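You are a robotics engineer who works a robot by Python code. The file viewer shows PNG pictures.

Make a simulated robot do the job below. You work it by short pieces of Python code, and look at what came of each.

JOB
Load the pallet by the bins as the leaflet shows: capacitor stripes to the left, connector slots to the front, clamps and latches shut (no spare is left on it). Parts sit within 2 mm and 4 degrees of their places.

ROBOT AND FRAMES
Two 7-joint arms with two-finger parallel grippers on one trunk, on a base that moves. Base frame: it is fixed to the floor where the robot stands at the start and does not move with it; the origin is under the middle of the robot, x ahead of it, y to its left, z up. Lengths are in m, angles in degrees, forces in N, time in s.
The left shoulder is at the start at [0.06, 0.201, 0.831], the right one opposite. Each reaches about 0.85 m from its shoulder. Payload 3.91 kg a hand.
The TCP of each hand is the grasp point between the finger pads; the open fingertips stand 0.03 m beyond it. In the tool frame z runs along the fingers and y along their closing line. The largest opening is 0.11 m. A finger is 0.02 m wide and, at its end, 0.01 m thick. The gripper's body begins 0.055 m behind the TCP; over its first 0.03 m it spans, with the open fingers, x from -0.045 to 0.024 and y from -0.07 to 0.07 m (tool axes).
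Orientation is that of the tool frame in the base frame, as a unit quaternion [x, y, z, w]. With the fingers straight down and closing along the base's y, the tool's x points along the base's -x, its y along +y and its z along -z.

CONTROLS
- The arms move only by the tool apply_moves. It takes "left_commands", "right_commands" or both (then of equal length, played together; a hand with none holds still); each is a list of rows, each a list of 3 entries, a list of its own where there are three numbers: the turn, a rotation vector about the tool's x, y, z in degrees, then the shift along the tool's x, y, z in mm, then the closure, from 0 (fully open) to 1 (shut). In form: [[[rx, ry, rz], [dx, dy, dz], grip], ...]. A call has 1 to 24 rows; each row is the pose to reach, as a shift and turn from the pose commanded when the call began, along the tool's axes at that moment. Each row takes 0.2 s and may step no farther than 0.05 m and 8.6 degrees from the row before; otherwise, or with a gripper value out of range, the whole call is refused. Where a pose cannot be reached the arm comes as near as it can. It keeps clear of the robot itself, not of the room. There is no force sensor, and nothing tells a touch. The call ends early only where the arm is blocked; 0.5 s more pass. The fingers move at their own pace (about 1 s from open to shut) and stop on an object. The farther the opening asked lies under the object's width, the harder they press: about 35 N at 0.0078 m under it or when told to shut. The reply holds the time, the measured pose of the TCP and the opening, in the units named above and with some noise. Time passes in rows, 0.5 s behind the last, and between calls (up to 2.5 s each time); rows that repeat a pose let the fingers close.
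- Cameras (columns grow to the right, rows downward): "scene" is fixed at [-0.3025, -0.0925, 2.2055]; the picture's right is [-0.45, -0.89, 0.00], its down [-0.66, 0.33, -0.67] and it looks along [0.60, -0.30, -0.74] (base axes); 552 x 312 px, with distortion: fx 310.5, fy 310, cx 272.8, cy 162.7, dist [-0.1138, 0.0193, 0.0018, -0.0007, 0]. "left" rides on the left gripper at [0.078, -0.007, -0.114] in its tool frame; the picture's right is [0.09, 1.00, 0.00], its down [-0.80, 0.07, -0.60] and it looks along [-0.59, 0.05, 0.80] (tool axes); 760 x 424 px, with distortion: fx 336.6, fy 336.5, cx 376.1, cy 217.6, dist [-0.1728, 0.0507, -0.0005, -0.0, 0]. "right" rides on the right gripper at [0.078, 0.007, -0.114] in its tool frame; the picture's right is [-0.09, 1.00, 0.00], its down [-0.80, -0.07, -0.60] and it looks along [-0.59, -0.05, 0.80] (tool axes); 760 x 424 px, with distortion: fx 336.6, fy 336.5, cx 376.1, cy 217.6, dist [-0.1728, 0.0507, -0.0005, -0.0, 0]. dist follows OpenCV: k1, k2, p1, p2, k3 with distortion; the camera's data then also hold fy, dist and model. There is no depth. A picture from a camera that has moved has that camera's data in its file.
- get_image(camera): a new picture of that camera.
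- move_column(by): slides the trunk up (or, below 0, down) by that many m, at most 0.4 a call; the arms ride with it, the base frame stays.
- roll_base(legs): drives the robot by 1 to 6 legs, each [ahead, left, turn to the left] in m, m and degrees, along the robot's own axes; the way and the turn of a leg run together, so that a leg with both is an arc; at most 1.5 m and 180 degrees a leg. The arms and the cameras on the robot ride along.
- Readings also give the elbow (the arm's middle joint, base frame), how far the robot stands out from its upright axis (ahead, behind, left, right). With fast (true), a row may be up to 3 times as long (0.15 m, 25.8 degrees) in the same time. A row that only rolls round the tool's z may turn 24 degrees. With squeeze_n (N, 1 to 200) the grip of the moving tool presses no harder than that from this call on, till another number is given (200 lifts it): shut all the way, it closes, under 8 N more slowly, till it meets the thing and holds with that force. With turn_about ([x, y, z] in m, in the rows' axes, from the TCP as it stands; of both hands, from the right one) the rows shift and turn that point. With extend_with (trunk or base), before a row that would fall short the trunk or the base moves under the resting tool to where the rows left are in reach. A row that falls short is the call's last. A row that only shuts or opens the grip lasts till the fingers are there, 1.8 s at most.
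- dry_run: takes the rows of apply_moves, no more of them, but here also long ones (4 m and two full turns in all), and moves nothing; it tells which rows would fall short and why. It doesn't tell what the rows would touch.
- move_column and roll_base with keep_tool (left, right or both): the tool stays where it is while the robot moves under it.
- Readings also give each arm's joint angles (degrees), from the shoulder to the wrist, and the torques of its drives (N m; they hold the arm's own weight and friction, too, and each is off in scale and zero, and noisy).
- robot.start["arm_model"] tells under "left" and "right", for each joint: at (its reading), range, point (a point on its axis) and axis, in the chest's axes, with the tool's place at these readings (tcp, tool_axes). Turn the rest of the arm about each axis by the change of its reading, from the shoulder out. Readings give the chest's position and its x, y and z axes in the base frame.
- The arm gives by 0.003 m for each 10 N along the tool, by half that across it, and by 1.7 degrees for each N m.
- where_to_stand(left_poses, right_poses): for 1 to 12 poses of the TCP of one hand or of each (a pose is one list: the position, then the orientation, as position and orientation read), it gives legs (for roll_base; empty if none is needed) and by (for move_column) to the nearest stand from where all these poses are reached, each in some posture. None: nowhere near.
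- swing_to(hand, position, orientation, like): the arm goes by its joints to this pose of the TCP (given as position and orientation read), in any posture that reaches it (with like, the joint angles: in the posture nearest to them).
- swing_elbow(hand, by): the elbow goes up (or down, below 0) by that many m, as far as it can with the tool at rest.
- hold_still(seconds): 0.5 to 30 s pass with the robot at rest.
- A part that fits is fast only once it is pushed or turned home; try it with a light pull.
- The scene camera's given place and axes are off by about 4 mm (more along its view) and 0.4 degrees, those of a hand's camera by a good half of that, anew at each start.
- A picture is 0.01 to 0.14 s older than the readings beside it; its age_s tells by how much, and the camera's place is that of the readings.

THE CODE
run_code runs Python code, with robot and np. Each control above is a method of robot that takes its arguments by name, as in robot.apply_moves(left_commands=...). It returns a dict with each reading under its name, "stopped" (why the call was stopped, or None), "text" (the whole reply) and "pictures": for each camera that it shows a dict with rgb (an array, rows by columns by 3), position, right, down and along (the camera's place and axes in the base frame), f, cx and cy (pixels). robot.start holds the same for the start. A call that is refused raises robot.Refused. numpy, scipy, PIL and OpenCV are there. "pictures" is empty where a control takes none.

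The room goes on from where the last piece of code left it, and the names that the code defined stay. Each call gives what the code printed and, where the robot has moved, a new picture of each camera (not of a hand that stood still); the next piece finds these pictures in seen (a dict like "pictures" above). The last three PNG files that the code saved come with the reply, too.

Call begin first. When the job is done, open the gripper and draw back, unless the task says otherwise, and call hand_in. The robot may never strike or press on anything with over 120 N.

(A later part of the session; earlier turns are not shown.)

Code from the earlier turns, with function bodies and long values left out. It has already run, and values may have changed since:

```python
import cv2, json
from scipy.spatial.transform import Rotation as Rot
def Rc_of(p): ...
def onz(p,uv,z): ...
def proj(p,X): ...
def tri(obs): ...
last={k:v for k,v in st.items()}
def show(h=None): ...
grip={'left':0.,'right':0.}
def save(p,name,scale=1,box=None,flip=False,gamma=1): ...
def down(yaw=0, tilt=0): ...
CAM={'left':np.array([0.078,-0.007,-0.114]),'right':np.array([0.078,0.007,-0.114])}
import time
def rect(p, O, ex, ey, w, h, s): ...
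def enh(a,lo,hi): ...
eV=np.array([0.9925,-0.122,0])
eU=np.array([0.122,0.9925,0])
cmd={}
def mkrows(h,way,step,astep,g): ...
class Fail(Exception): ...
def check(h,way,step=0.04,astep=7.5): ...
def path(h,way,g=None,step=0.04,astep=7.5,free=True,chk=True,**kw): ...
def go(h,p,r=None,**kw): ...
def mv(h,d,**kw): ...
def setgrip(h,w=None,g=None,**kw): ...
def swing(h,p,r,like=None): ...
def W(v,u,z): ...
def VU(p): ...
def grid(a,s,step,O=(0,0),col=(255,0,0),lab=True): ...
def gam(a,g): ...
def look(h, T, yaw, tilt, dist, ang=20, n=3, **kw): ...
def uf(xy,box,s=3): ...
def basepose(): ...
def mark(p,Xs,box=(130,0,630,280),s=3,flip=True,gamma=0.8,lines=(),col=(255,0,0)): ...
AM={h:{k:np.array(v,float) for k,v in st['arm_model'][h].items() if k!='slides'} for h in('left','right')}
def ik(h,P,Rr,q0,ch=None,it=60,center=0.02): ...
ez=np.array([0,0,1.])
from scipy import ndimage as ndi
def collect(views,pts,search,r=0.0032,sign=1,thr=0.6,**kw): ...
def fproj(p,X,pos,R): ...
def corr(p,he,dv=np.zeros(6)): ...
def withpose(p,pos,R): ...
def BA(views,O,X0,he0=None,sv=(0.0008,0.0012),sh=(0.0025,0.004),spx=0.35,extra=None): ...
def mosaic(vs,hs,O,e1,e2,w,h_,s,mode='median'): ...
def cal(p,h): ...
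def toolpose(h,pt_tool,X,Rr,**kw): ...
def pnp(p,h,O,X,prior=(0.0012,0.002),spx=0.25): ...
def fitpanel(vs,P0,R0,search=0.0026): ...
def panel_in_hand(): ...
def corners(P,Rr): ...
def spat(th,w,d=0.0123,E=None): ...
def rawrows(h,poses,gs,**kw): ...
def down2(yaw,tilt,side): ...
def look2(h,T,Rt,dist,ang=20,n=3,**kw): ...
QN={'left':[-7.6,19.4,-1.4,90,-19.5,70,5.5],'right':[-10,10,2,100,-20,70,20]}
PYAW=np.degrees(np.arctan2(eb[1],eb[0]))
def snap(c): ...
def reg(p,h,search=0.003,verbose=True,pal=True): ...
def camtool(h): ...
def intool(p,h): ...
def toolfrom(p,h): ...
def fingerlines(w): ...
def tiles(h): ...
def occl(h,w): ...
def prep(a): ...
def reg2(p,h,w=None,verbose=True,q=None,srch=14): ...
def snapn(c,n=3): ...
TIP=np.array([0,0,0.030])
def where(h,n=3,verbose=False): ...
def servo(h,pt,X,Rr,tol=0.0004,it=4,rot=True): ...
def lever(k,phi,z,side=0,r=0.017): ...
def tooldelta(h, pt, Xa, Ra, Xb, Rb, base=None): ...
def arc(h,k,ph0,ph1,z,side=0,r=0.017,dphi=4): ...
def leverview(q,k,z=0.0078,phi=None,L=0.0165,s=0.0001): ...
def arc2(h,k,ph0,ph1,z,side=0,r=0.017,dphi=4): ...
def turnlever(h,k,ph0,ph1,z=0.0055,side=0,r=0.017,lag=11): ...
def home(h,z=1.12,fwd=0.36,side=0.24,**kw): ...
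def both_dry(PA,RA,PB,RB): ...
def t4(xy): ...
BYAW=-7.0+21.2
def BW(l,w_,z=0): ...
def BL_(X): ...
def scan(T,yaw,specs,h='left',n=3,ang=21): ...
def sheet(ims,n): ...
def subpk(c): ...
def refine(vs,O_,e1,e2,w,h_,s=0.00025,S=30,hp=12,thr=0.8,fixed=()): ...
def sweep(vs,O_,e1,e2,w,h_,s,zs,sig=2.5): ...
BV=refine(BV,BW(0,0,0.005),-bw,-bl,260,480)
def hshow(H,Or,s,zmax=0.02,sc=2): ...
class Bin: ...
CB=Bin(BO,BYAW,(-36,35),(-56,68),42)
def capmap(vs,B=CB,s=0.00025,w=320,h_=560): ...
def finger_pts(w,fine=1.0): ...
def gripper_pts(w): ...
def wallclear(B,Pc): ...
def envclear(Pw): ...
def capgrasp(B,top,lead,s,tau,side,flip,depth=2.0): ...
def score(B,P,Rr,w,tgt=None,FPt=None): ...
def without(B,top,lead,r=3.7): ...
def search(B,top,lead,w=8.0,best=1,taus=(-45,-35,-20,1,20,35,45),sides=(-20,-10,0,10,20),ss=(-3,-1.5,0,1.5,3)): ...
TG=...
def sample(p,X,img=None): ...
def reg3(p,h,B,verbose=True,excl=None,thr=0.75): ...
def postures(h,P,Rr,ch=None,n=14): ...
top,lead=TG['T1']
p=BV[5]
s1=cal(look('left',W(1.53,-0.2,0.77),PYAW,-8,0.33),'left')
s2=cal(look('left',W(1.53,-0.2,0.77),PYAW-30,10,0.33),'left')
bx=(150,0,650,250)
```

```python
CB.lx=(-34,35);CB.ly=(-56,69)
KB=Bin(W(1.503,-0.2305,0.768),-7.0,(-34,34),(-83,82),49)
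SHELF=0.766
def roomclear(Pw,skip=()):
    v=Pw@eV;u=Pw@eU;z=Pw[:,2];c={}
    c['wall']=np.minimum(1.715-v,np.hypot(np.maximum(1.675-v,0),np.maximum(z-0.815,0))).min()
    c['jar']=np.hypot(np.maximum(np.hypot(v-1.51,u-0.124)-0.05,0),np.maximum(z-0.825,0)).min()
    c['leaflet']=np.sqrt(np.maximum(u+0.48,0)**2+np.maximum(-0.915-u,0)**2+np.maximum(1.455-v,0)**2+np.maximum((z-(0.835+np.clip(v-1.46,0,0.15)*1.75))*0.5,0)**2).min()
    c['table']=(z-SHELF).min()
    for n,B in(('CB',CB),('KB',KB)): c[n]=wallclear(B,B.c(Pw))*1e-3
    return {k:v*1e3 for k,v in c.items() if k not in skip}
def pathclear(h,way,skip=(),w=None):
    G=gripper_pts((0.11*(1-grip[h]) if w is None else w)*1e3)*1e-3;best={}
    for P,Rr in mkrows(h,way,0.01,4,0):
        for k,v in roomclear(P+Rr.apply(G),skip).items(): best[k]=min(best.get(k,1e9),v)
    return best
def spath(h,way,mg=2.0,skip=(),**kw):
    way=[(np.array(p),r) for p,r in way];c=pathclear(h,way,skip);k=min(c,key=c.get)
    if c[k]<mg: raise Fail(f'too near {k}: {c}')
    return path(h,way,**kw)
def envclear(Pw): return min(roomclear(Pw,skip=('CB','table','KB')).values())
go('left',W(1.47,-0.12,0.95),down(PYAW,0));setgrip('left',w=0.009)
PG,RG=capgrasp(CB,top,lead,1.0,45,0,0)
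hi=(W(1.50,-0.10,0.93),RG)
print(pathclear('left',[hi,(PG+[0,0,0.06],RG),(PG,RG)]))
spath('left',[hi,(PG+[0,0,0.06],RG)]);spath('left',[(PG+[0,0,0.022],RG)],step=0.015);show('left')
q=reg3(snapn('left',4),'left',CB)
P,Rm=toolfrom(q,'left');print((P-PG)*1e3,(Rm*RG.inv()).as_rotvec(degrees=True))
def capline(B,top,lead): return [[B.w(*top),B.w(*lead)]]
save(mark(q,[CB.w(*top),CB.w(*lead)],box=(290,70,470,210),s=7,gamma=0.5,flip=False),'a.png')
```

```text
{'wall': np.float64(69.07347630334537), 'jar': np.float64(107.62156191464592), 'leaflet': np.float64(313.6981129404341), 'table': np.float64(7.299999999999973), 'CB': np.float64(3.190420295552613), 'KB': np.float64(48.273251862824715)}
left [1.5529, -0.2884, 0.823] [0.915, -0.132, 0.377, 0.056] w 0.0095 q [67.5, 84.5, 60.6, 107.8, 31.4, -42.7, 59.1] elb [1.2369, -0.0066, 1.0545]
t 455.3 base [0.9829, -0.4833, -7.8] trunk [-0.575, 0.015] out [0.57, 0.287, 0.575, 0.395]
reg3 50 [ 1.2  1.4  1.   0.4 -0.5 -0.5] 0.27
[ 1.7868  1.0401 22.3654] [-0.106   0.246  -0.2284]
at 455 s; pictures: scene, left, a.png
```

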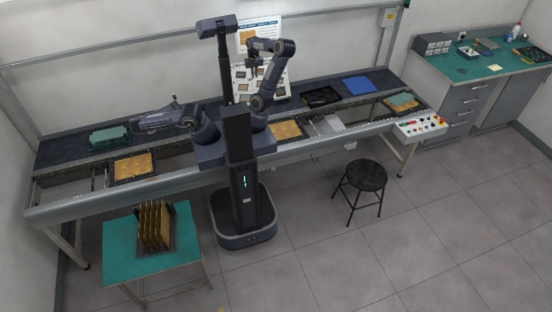

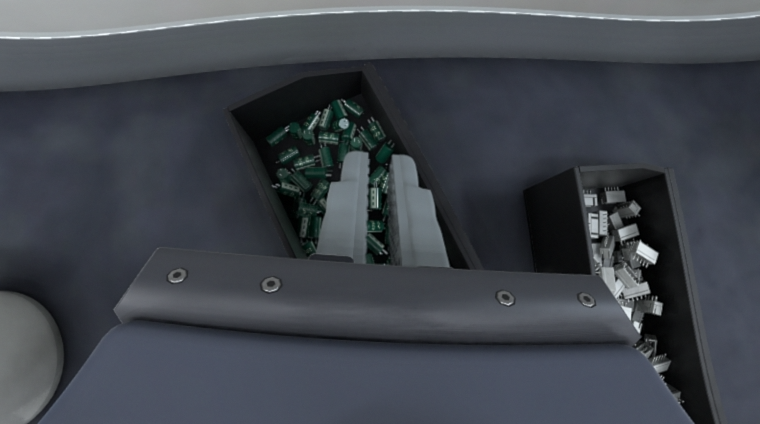

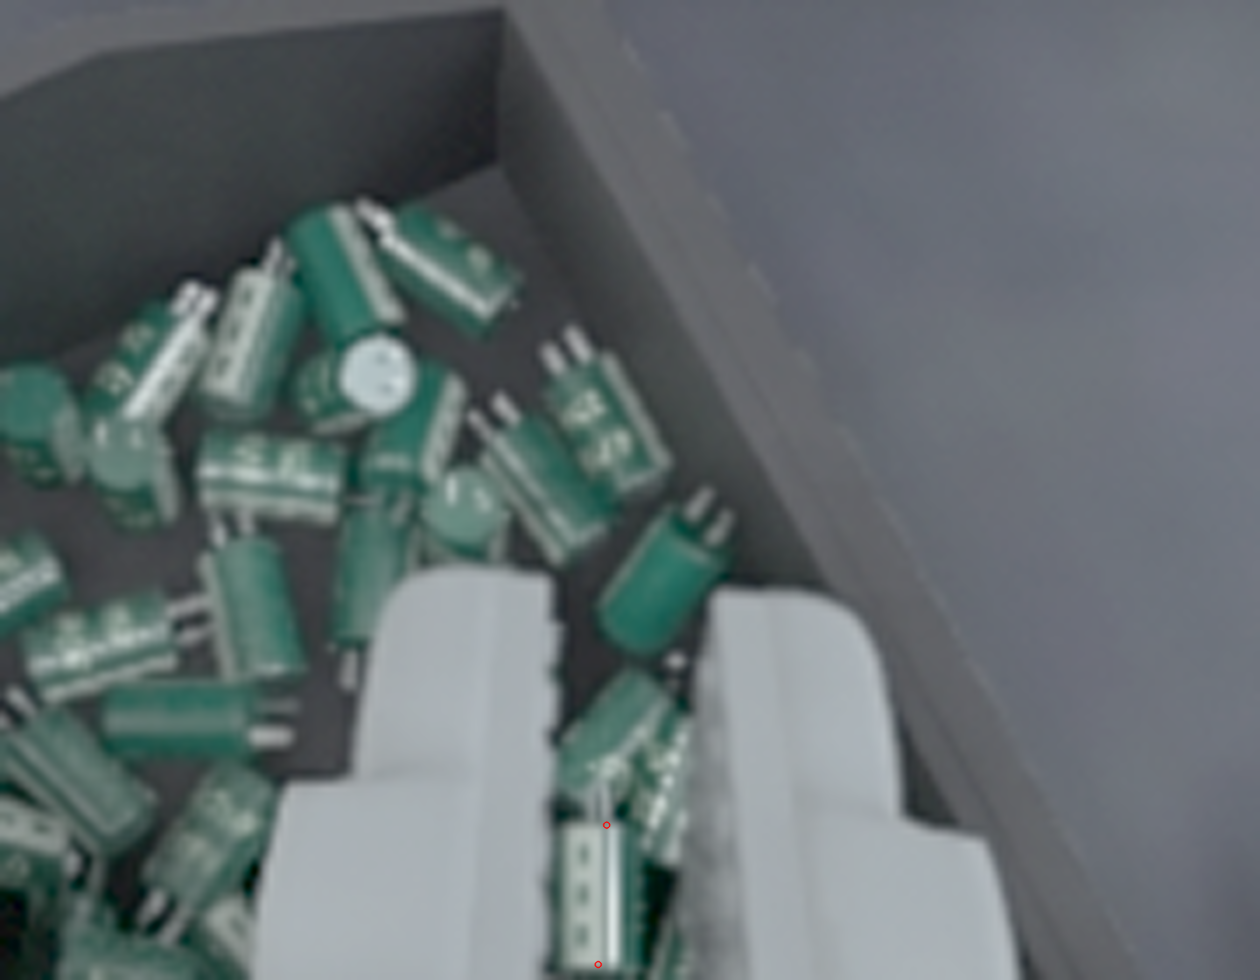

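```python
def servo3(h,B,Pt,Rt,tol=0.00045,it=3,n=3):
    for i in range(it):
        q=reg3(snapn(h,n),h,B,verbose=False);P,Rm=toolfrom(q,h);e=Pt+Rt.apply(TIP)-(P+Rm.apply(TIP))
        print('  servo3',np.round(B.c(B.O+e),2),q['nreg'])
        if np.abs(e).max()<tol or i==it-1 or q['nreg']==0: return q,e
        mv(h,e,free=False,chk=False)
mv('left',PG+RG.apply(TIP)+[0,0,0.008]-(P+Rm.apply(TIP)),step=0.006,free=False)
q,e=servo3('left',CB,PG+[0,0,0.008],RG)
mv('left',e+[0,0,-0.008],step=0.002,free=False)
q,e=servo3('left',CB,PG,RG,it=2)
Kt=np.array([-0.010,0,0.030]);P,Rm=toolfrom(q,'left')
save(mark(q,[CB.w(*top),CB.w(*lead),P+Rm.apply(Kt+[0,.0047,0]),P+Rm.apply(Kt-[0,.0047,0])],box=(290,90,470,230),s=7,gamma=0.5,flip=False),'a.png')
```

```text
servo3 [ 0.03  0.6  -1.28] 55
  servo3 [ 0.03 -0.01  0.55] 56
  servo3 [-0.19 -0.69 -0.28] 56
  servo3 [-0.58 -0.14 -2.33] 54
off by [ 1.5 -0.9  6.2]
  servo3 [-0.49  0.59 -2.12] 54
at 459 s; pictures: scene, left, a.png
```

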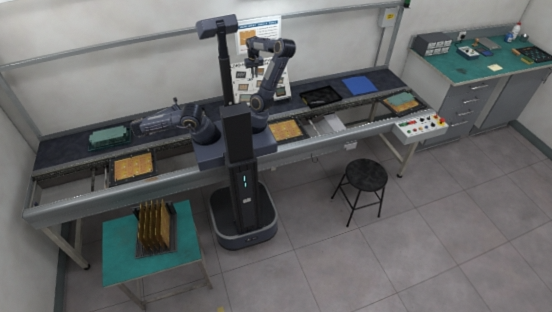

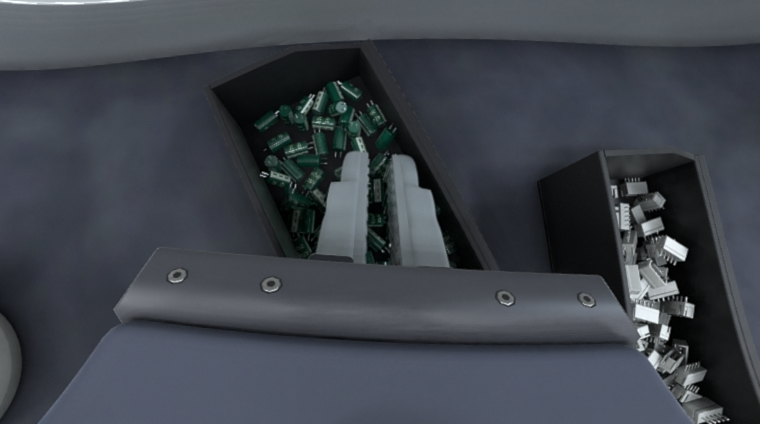

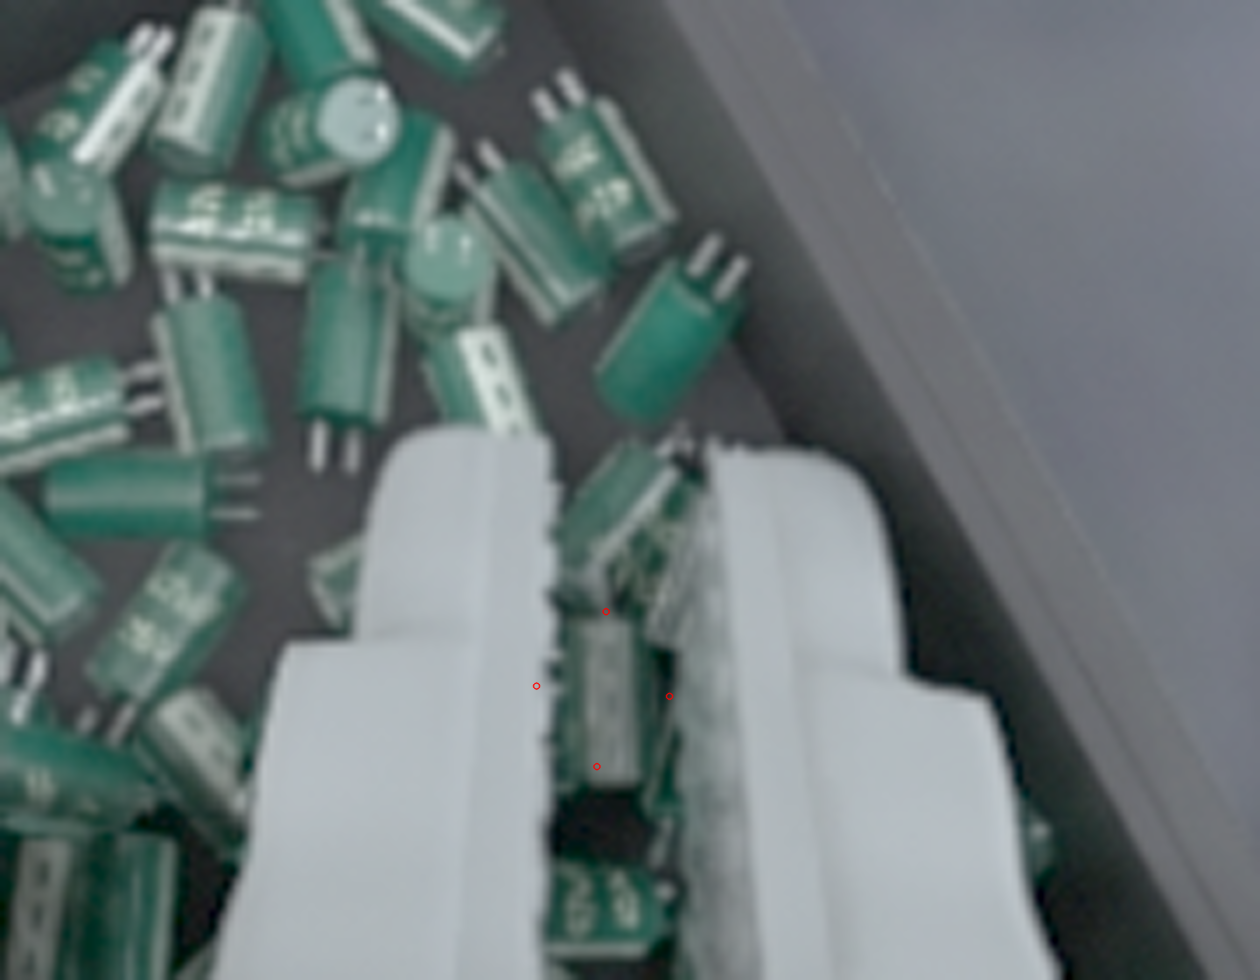

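```python
mv('left',[0,0,0.0065],step=0.003,free=False)
q,e=servo3('left',CB,PG,RG,it=1)
P,Rm=toolfrom(q,'left');Pc=CB.c(P+Rm.apply(gripper_pts(9.5))*1e-3);print('wall',wallclear(CB,Pc))
F=finger_pts(9.5);Pb=CB.c(PG+[0,0,0.0021]+RG.apply(F)*1e-3);Z=without(CB,top,lead);hh,ww=Z.shape
zi=ndi.map_coordinates(Z,[Pb[:,1]/CB.s+(hh-1)/2,Pb[:,0]/CB.s+(ww-1)/2],order=1);gap=Pb[:,2]-zi;i=np.argsort(gap)[:8];print(np.c_[Pb[i],gap[i]].round(1))
G=gripper_pts(9.5);Pc=CB.c(PG+[0,0,0.0021]+RG.apply(G)*1e-3);d=[wallclear(CB,Pc[i:i+1]) for i in range(len(Pc))];i=np.argsort(d)[:5];print(np.c_[G[i],Pc[i],np.array(d)[i]].round(1))
mv('left',[0,0,0.03],step=0.01,free=False)
go('left',W(1.52,-0.11,0.9),RG);setgrip('left',w=0.06)
def look3(h,T,Rt,dist,ang=21): 
    d=Rt.apply([-np.sin(np.radians(ang)),0,np.cos(np.radians(ang))]);spath(h,[(np.array(T)-dist*d-Rt.apply(CAM[h]),Rt)]);return cal(snapn(h,3),h)
vs=[look3('left',CB.w(12,7,5),down2(BYAW+180,t,s),0.215) for t,s in((-35,0),(-10,0),(-22,14),(-22,-14))]
vs=refine(vs,CB.w(0,0,5),CB.e1,CB.e2,260,400);Z,Or=capmap(vs);save(hshow(Z*1e-3,Or,0.00025,0.016,2),'a.png')
```

```text
servo3 [ 0.21 -0.79 -2.73] 53
wall 3.1806499142012967
[[26.3 13.2 10.2  1.2]
 [26.7 12.6 10.9  1.2]
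 [24.4 14.6  8.1  1.5]
 [ 4.6  3.8  7.4  1.6]
 [ 2.   2.3  7.4  1.6]
 [ 1.2  1.8  7.4  1.6]
 [ 2.9  2.8  7.4  1.6]
 [ 3.7  3.3  7.4  1.6]]
[[ 10.   14.8  30.   32.    3.5  21.5   3. ]
 [ 10.   14.8  25.8  30.5   6.1  24.5   4.5]
 [-45.  -18.  -55.  -46.4  72.2  42.8   5.4]
 [-45.    0.  -55.  -30.8  81.4  42.8   5.4]
 [ 10.   14.8  21.5  29.    8.7  27.6   6. ]]
refine tracks 86 rms 0.2 max shift 0.4
at 470 s; pictures: scene, left, a.png
```

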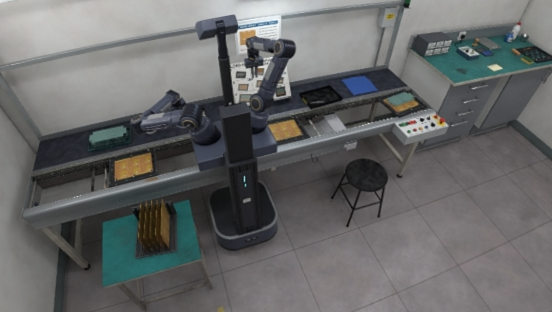

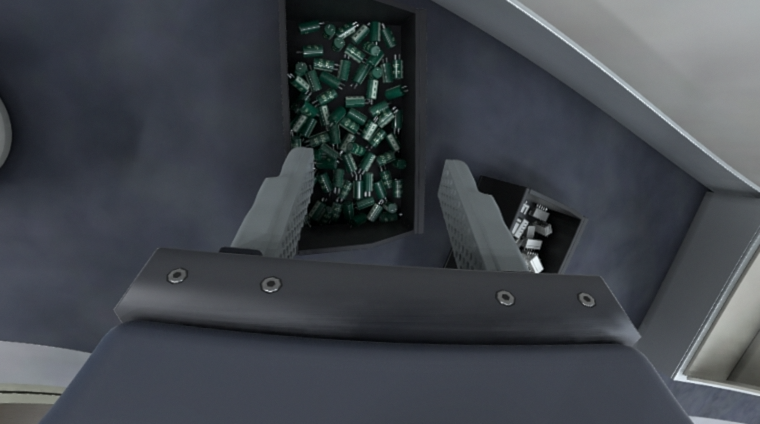

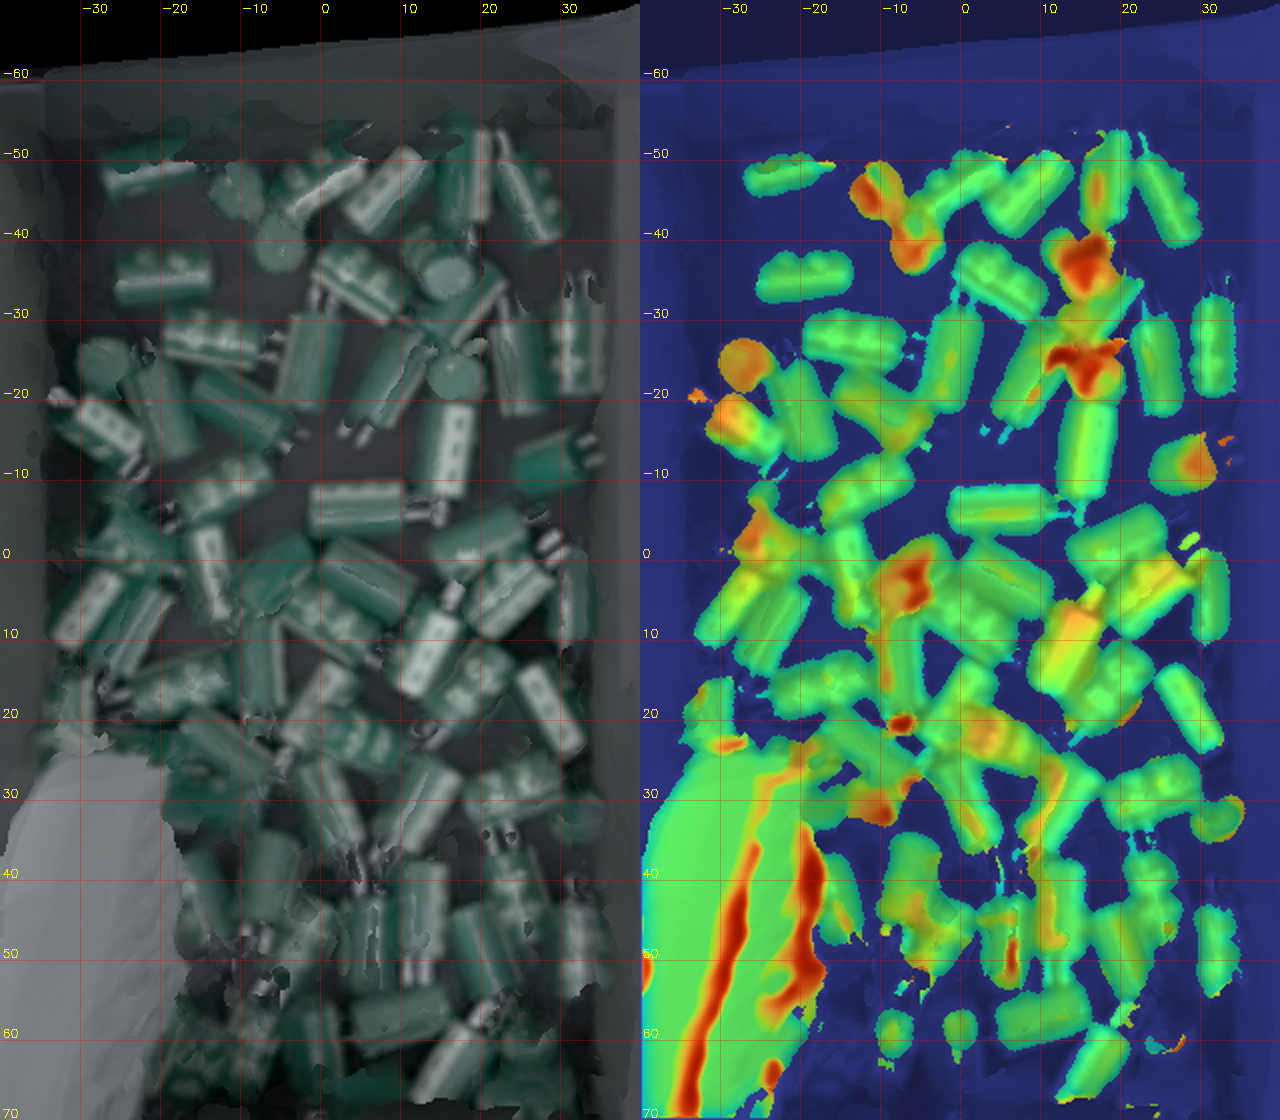

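```python
def sweep(vs,O_,e1,e2,w,h_,s,zs,sig=2.5):
    C=[];M=[];yy,xx=np.mgrid[:h_,:w];X0=O_+s*((xx-(w-1)/2)[...,None]*e1+(yy-(h_-1)/2)[...,None]*e2)
    gs=[np.dstack([(255*(p['rgbf']/np.median(p['rgbf'][20:140,250:500])/8).clip(0,1)**0.55),~occl(p['h'],p['w'])]).astype(np.float32) for p in vs]
    for z in zs:
        A=np.array([sample(p,X0+z*ez,g) for p,g in zip(vs,gs)]);ok=(A[...,3]>0.99).astype(np.float32);A=A[...,:3];n=ok.sum(0)
        mu=(A*ok[...,None]).sum(0)/np.maximum(n,1)[...,None];d=np.abs(A-mu).sum(3);wt=ok/(1+(d/25)**2);mu=(A*wt[...,None]).sum(0)/np.maximum(wt.sum(0),1e-3)[...,None]
        d=(np.minimum(np.abs(A-mu).sum(3),50)*ok).sum(0)/np.maximum(n-1,.5);d[n<2]=40
        C.append(cv2.GaussianBlur(d,(0,0),sig));M.append(mu.astype(np.uint8))
    C=np.array(C);k=C.argmin(0);kk=np.clip(k,1,len(zs)-2);c0,c1,c2=C[kk-1,yy,xx],C[kk,yy,xx],C[kk+1,yy,xx]
    zz=np.array(zs)[kk]+np.clip(.5*(c0-c2)/np.maximum(c0-2*c1+c2,1e-6),-1,1)*(zs[1]-zs[0])
    return ndi.median_filter(zz,7),np.array(M)[k,yy,xx]
def hat(B,x,y,r=3):
    hh,ww=B.H.shape;i=int(round(y/B.s+(hh-1)/2));j=int(round(x/B.s+(ww-1)/2));return round(float(np.median(B.H[i-r:i+r+1,j-r:j+r+1]))*1e3,1)
def zoom(B,x,y,r=20,sc=4,zmax=0.016):
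    hh,ww=B.H.shape;n=int(r/B.s);i=int(round(y/B.s+hh/2));j=int(round(x/B.s+ww/2));f=lambda a:np.pad(a,[(n,n),(n,n)]+[(0,0)]*(a.ndim-2))[i:i+2*n,j:j+2*n]
    Or=f(B.Or);c=cv2.applyColorMap(np.clip(f(B.H)/zmax*255,0,255).astype(np.uint8),cv2.COLORMAP_TURBO)[...,::-1];c=(c*(0.2+0.8*np.clip((Or[...,1:2]-45.)/70.,0,1))).astype(np.uint8)
    g=lambda a:grid(cv2.resize(a,None,fx=sc,fy=sc,interpolation=cv2.INTER_CUBIC),B.s*1e-3/sc,0.005,((j-ww/2)*B.s*1e-3,(i-hh/2)*B.s*1e-3))
    return np.hstack([g(enh(Or,20,190)),g(c)])
setgrip('left',w=0.11)
def scan2(B,x,y,dist=0.2,yaw=180,specs=((-40,0),(-30,16),(-8,12),(-2,0),(-8,-12),(-30,-16),(-22,0))):
    vs=[]
    for t,s in specs:
        try: vs.append(look3('left',B.w(x,y,5),down2(B.yaw+yaw,t,s),dist))
        except Fail as e: print(t,s,str(e)[:80])
    return vs[::-1]
t0=time.time();vs=scan2(CB,3,5);vs=refine(vs,CB.w(0,5,5),CB.e1,CB.e2,260,400);Z,Or=capmap(vs);print(time.time()-t0)
print('T3',[hat(CB,17,y) for y in(-17,-14,-11)],'T1',[hat(CB,x,y) for x,y in((15.5,8),(14,11),(12.5,14))],'others',hat(CB,-14,-27),hat(CB,-12,-9),hat(CB,25,29),hat(CB,1,8))
save(zoom(CB,8,10,24),'a.png')
```

```text
-30 16 too near CB: {'wall': np.float64(63.29884065166347), 'jar': np.float64(124.86695
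-8 12 too near CB: {'wall': np.float64(28.75877214671485), 'jar': np.float64(123.12413
refine tracks 92 rms 0.23 max shift 0.9
24.77229356765747
T3 [7.3, 7.0, 6.6] T1 [11.3, 9.3, 8.3] others 5.8 7.5 6.7 6.7
at 477 s; pictures: scene, left, a.png
```

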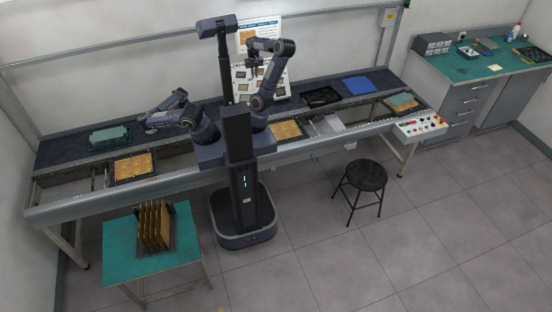

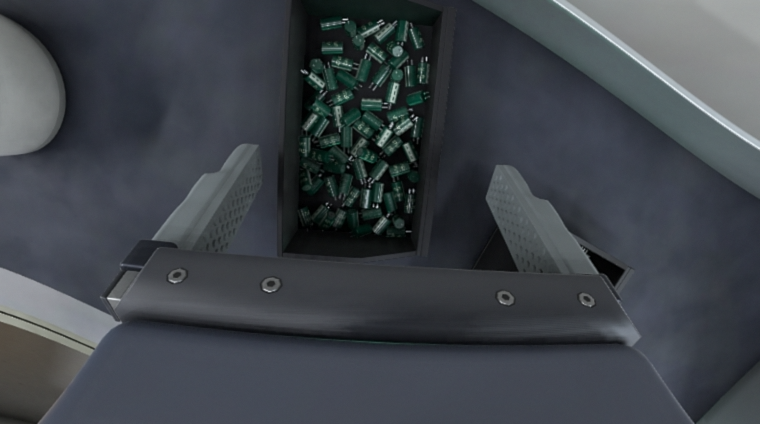

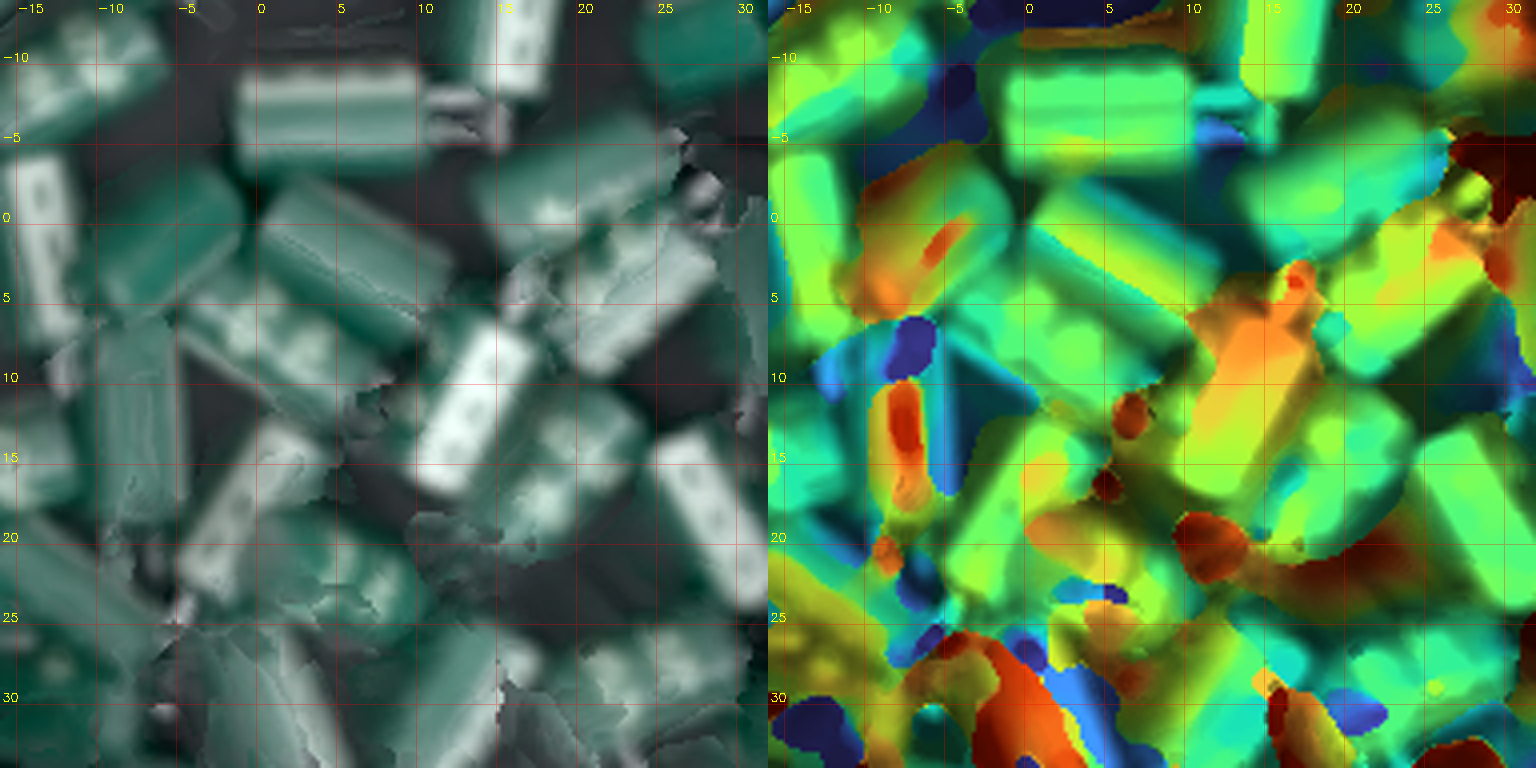

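```python
save(zoom(CB,0,-22,36,sc=3),'a.png')
save(np.hstack([gam(rect(p,CB.w(0,-22,7),CB.e1,CB.e2,760,760,0.0001),0.55) for p in (vs[0],vs[-1])]),'b.png')
```

```text
at 477 s; pictures: a.png, b.png
```

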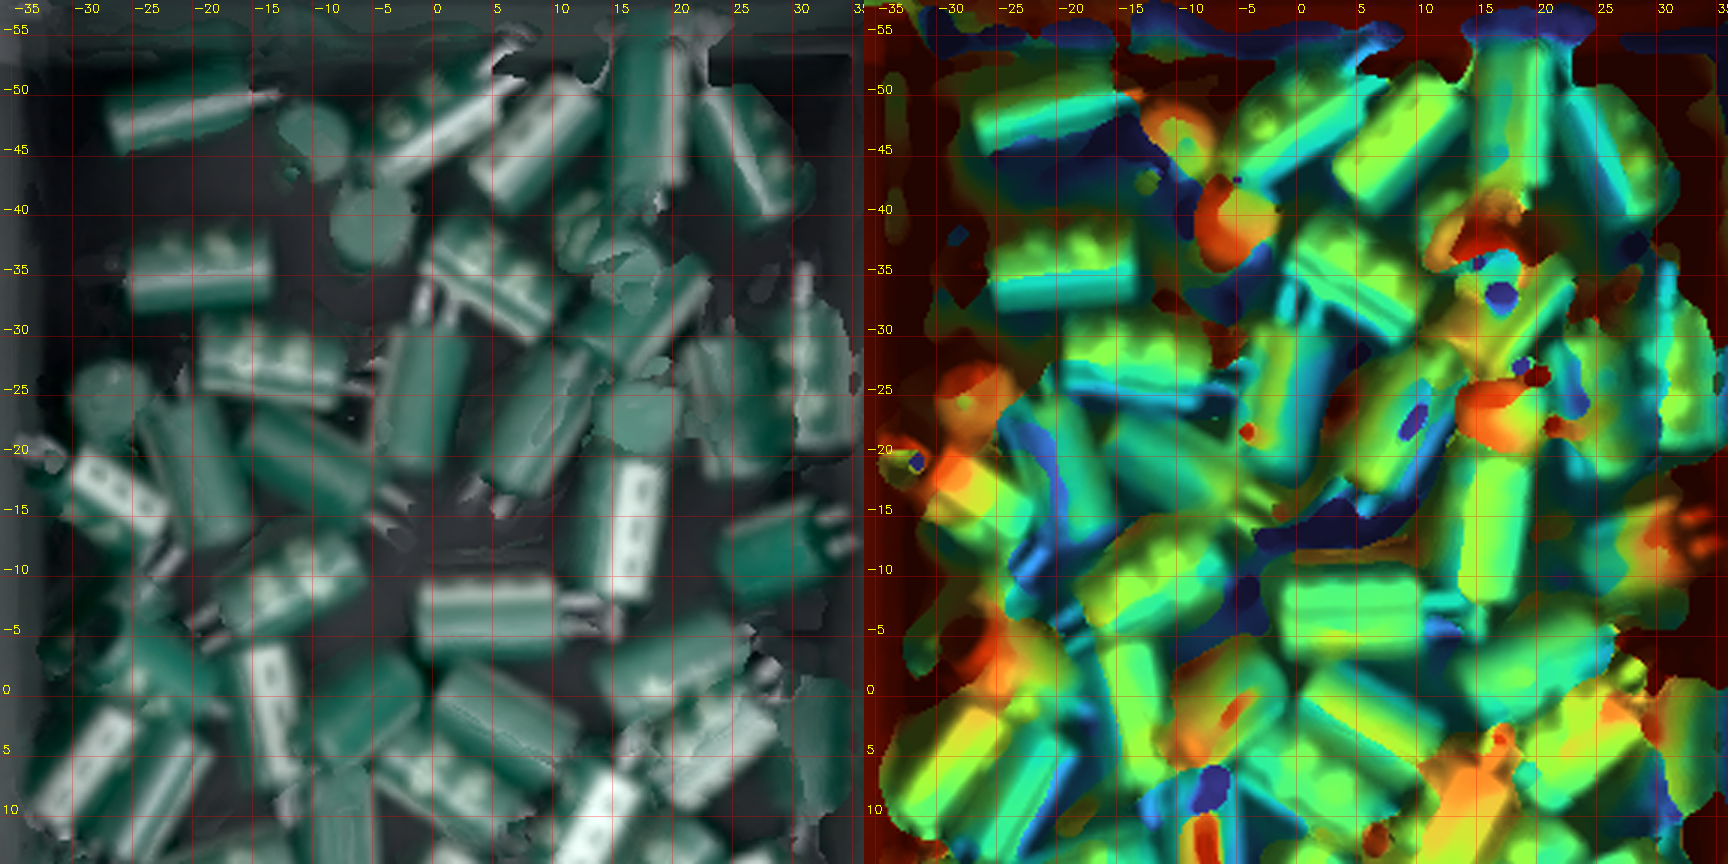

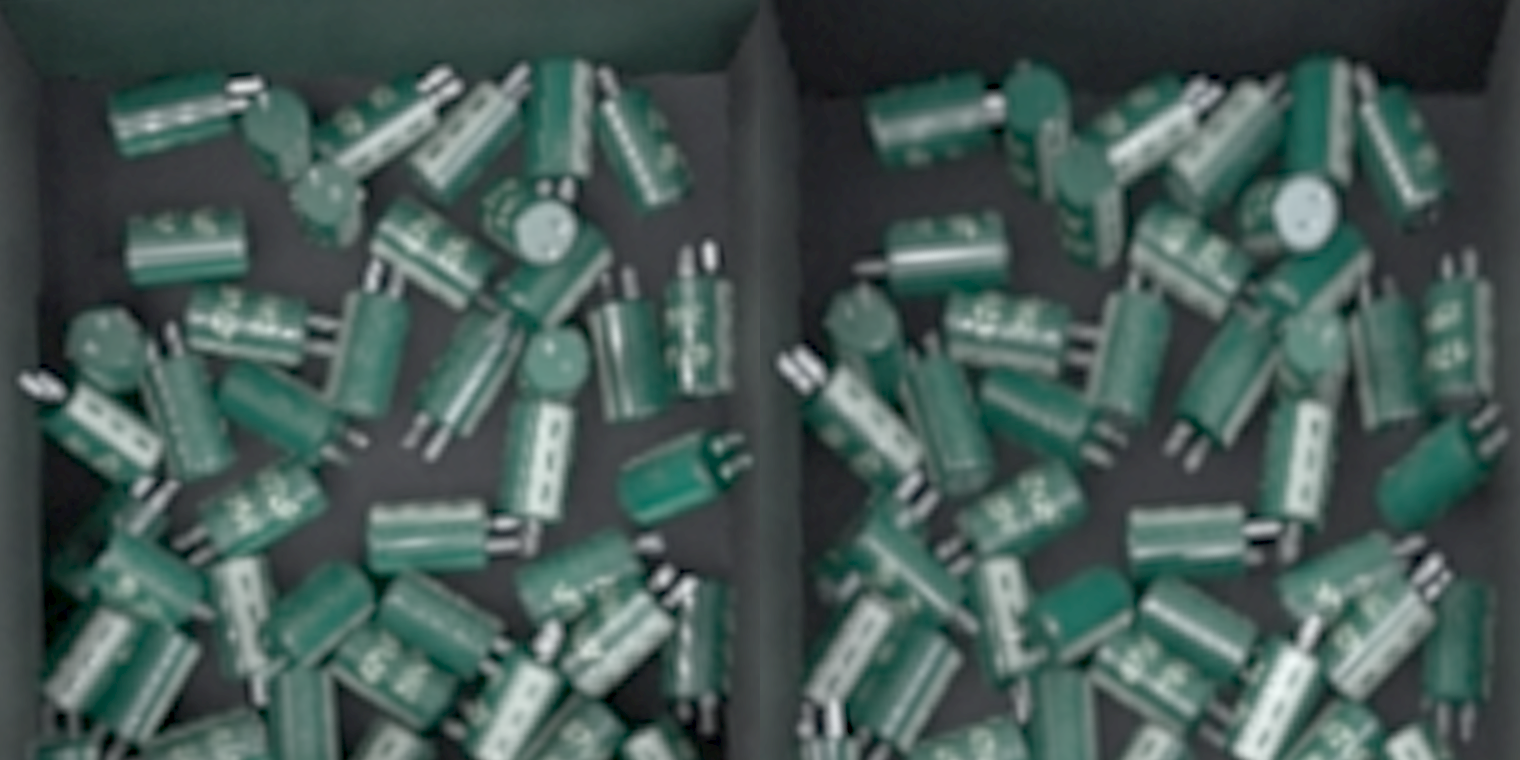

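```python
def pick_pose(B,x,y,z,yaw,xt,tilt=0,side=0):
    Rr=down2(B.yaw+yaw,tilt,side);return B.w(x,y,z)-Rr.apply([xt*1e-3,0,0.030]),Rr
def approach(B,P,Rr,w,hov=0.014,via=None,up=0.07):
    h='left';setgrip(h,w=w)
    way=([] if via is None else via)+[(P+[0,0,up],Rr)];spath(h,way)
    spath(h,[(P+[0,0,hov],Rr)],step=0.015,mg=1.0)
    return servo3(h,B,P+[0,0,hov],Rr,it=2)
def markB(q,B,pts,w=None,box=(300,100,460,230),s=6,flip=None):
    P,Rm=toolfrom(q,'left');w=q['w'] if w is None else w
    L=[[P+Rm.apply(x) for x in[(.01,sg*w/2,.03),(-.01,sg*w/2,.03)]] for sg in(1,-1)]
    return mark(q,[B.w(*p) for p in pts],box=box,s=s,gamma=0.5,lines=L,flip=(Rm.apply([1,0,0])@eV<0) if flip is None else flip)
U=(-5.2,-39.2)
PG,RG=pick_pose(CB,*U,8.0,0,-6.6)
spath('left',[(W(1.50,-0.10,0.94),cmd['left'][1]),(W(1.50,-0.10,0.94),down(BYAW+90,0)),(W(1.52,-0.10,0.93),RG)]);show('left')
q,e=approach(CB,PG,RG,0.0095,hov=0.012)
save(markB(q,CB,[(*U,12),(*U,15.5),(-10,-47,12)]),'a.png')
```

```text
Traceback (most recent call last):
  File "code79", line 15, in <module>
    spath('left',[(W(1.50,-0.10,0.94),cmd['left'][1]),(W(1.50,-0.10,0.94),down(BYAW+90,0)),(W(1.52,-0.10,0.93),RG)]);show('left')
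    ~~~~~^^^^^^^^^^^^^^^^^^^^^^^^^^^^^^^^^^^^^^^^^^^^^^^^^^^^^^^^^^^^^^^^^^^^^^^^^^^^^^^^^^^^^^^^^^^^^^^^^^^^^^^^^^^
  File "code74", line 21, in spath
    return path(h,way,**kw)
  File "code20", line 29, in path
    if 'every row' not in t: raise Fail(t)
                             ^^^^^^^^^^^^^
Fail: left hand would fall short: row 24 (row 24: joint 5, 7 at its end (1 is at the shoulder); short by 0.001 m and 38.0 degrees; another posture of the arm reaches the last pose; with extend_with the robot looks for a place from which the rows are in reach)
at 477 s; pictures: scene
```

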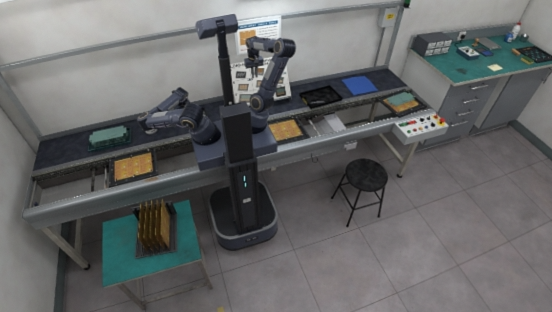

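```python
def travel(h,P,Rr,mid=None,skip=(),mg=8,**kw):
    p0,r0=cmd[h];P=np.array(P);mid=p0 if mid is None else np.array(mid);rv=(r0.inv()*Rr).as_rotvec();an=np.linalg.norm(rv)
    c=[[(mid,r0),(mid,Rr),(P,Rr)]] if np.linalg.norm(mid-p0)>1e-6 else [[(P,Rr)]]
    if an>1.2:
        rv2=-rv/an*(2*np.pi-an);c.append([(mid,r0)]+[(mid,r0*Rot.from_rotvec(rv2*t)) for t in(1/3,2/3,1)]+[(P,Rr)])
    for y in(0,-90,90,180): c.append([(mid,r0),(mid,down(PYAW+y,0)),(mid,Rr),(P,Rr)])
    errs=[]
    for way in c:
        cl=pathclear(h,way,skip);k=min(cl,key=cl.get)
        if cl[k]<min(mg,min(pathclear(h,[cmd[h]],skip).values())-1): errs.append(k);continue
        t=check(h,way)
        if 'every row' in t: return path(h,way,chk=False,**kw)
        errs.append(t[:110])
    raise Fail(errs)
travel('left',W(1.52,-0.10,0.93),RG,mid=W(1.50,-0.10,0.94));show('left')
q,e=approach(CB,PG,RG,0.0095,hov=0.012)
save(markB(q,CB,[(*U,12),(*U,15.5),(-10,-47,12)]),'a.png')
```

```text
Traceback (most recent call last):
  File "code80", line 16, in <module>
    travel('left',W(1.52,-0.10,0.93),RG,mid=W(1.50,-0.10,0.94));show('left')
    ~~~~~~^^^^^^^^^^^^^^^^^^^^^^^^^^^^^^^^^^^^^^^^^^^^^^^^^^^^^
  File "code80", line 15, in travel
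    raise Fail(errs)
Fail: ['left hand would fall short: row 20, 21, 22, 23, 24 (row 20: joint 5, 7 at its end (1 is at the shoulder); shor', 'left hand would fall short: row 23, 24 (row 23: joint 5, 7 at its end (1 is at the shoulder); short by 0.001 m', 'left hand would fall short: row 20, 21, 22, 23, 24 (row 20: joint 5, 7 at its end (1 is at the shoulder); shor', 'left hand would fall short: row 20, 21, 22, 23, 24 (row 20: joint 5, 7 at its end (1 is at the shoulder); shor', 'left hand would fall short: row 23, 24 (row 23: joint 5, 7 at its end (1 is at the shoulder); short by 0.002 m', 'left hand would fall short: row 23, 24 (row 23: joint 5, 7 at its end (1 is at the shoulder); short by 0.002 m']
at 477 s; pictures: scene
```

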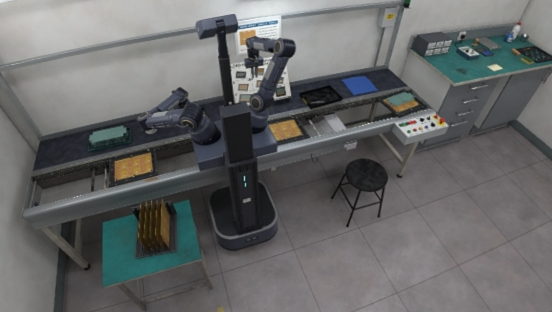

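```python
def safeplace(h):
    b,hd=basepose();return b+Rot.from_euler('z',hd,degrees=True).apply([0.40,0.25 if h=='left' else -0.25,last['chest position'][2]-0.06])
def unwind(h,Rr=None,like=None):
    S=safeplace(h);Rr=down(basepose()[1],0) if Rr is None else Rr
    p0,r0=cmd[h]
    for way in([(p0+[0,0,0.06],r0),(S,r0)],[(p0+[0,0,0.06],r0),(S+[0,0,-0.07],r0)],[(p0+[0,0,0.1],r0)]):
        if 'every row' in check(h,way): path(h,way,chk=False);break
    else: raise Fail('cannot lift')
    swing(h,S,Rr,like=QN[h] if like is None else like)
unwind('left');show('left')
travel('left',W(1.52,-0.10,0.93),RG)
q,e=approach(CB,PG,RG,0.0095,hov=0.012)
save(markB(q,CB,[(*U,12),(*U,15.5),(-10,-47,12)]),'a.png')
```

```text
left [1.4126, -0.29, 1.0723] [0.069, 0.998, 0.001, 0.002] w 0.11 q [-5.5, 14.1, -4.7, 110.1, -22.6, 58.0, 13.0] elb [1.1602, -0.1957, 1.4416]
t 482.5 base [0.9829, -0.4833, -7.8] trunk [-0.575, 0.015] out [0.45, 0.287, 0.371, 0.395]
  servo3 [-0.02 -0.16  0.67] 94
  servo3 [-0.68 -1.08 -1.  ] 95
at 488 s; pictures: scene, left, a.png
```

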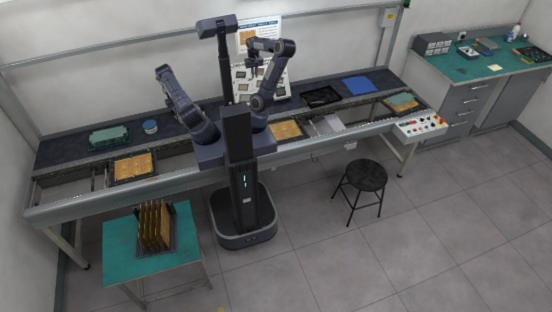

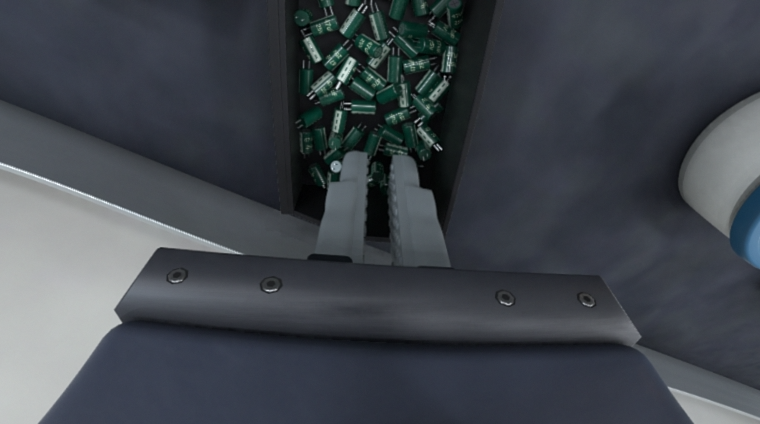

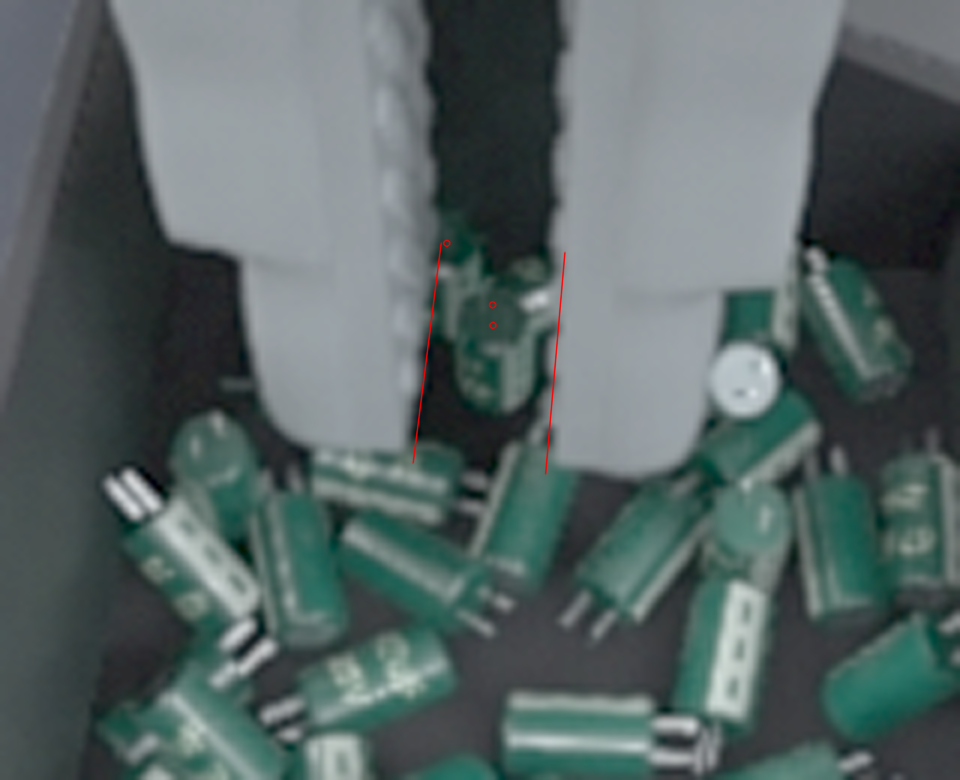

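```python
mv('left',e+[0,0,-0.006],step=0.003,free=False)
q,e=servo3('left',CB,PG+[0,0,0.006],RG,it=1)
mv('left',e+[0,0,-0.006],step=0.002,free=False)
q,e=servo3('left',CB,PG,RG,it=1)
save(markB(q,CB,[(*U,12),(*U,15.5),(-10,-47,12)]),'a.png')
```

```text
servo3 [ 0.14  0.34 -0.06] 90
off by [ 2.  -0.1  4.9]
  servo3 [-0.47  0.82 -5.64] 95
at 490 s; pictures: scene, left, a.png
```

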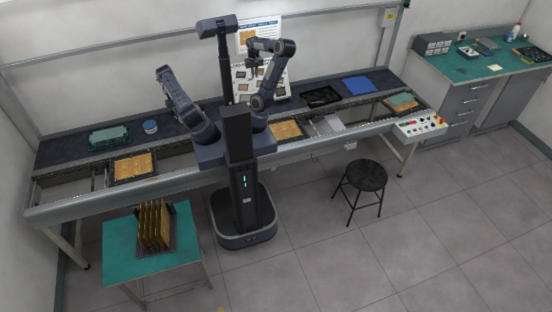

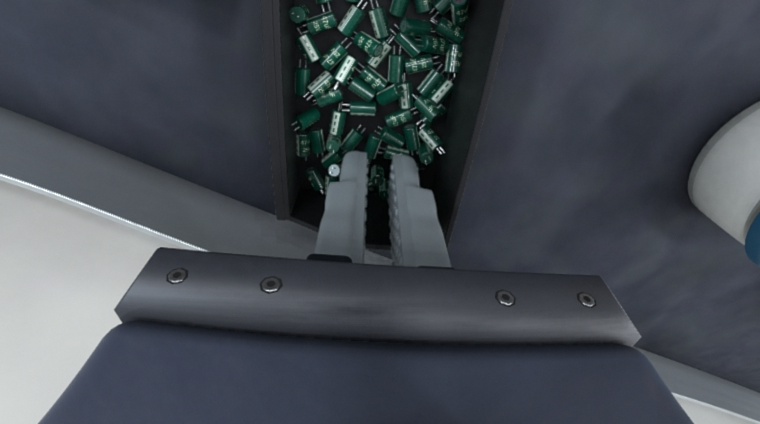

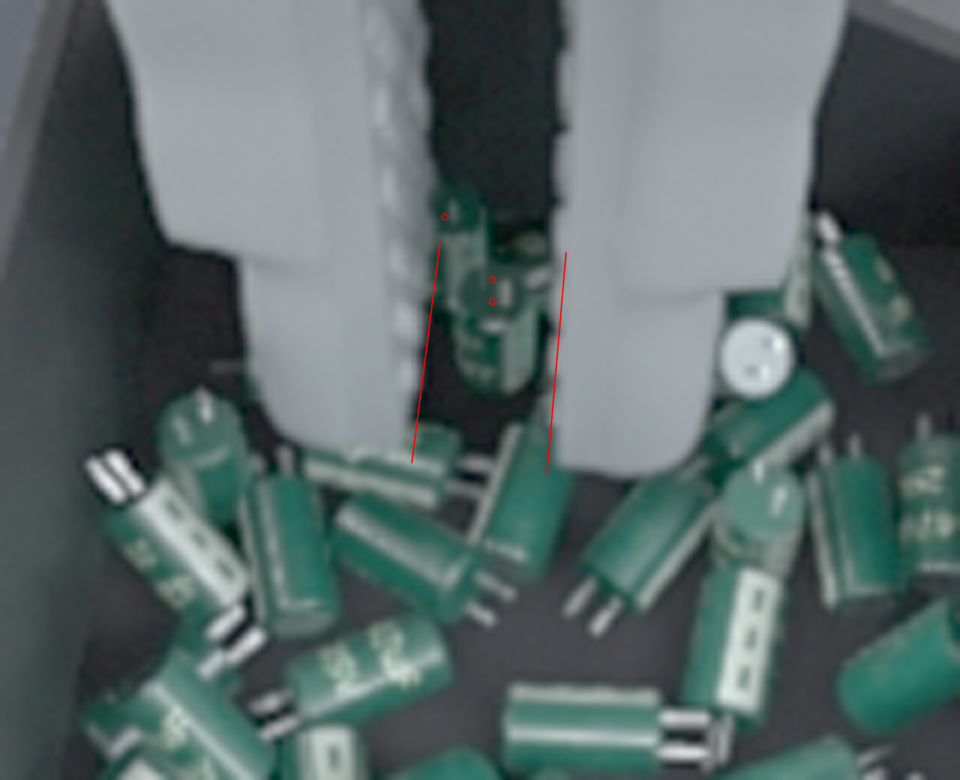

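```python
mv('left',[0,0,0.011],step=0.004,free=False)
def descend(B,Pt,Rt,hs=(0.008,0.005,0.0025,0),h='left'):
    q,e=servo3(h,B,Pt+[0,0,hs[0]],Rt,it=2,tol=0.0007)
    for a,b in zip(hs[:-1],hs[1:]):
        mv(h,np.r_[e[:2]*0.7,e[2]*0.7+b-a],step=0.002,free=False)
        q,e=servo3(h,B,Pt+[0,0,b],Rt,it=1)
        if e[2]<-0.0016: print('blocked?');break
    return q,e
PG,RG=pick_pose(CB,*U,8.0,12,-7.2)
go('left',PG+[0,0,0.011],RG,free=False)
q,e=descend(CB,PG,RG)
save(markB(q,CB,[(*U,12),(*U,15.5),(-10,-47,12)]),'a.png')
```

```text
servo3 [-0.35 -0.6  -4.56] 101
  servo3 [-0.19 -0.16  1.19] 95
  servo3 [ 0.06 -0.12 -0.24] 92
  servo3 [-0.4   0.42  0.01] 85
  servo3 [-0.46  0.3  -0.58] 89
at 495 s; pictures: scene, left, a.png
```

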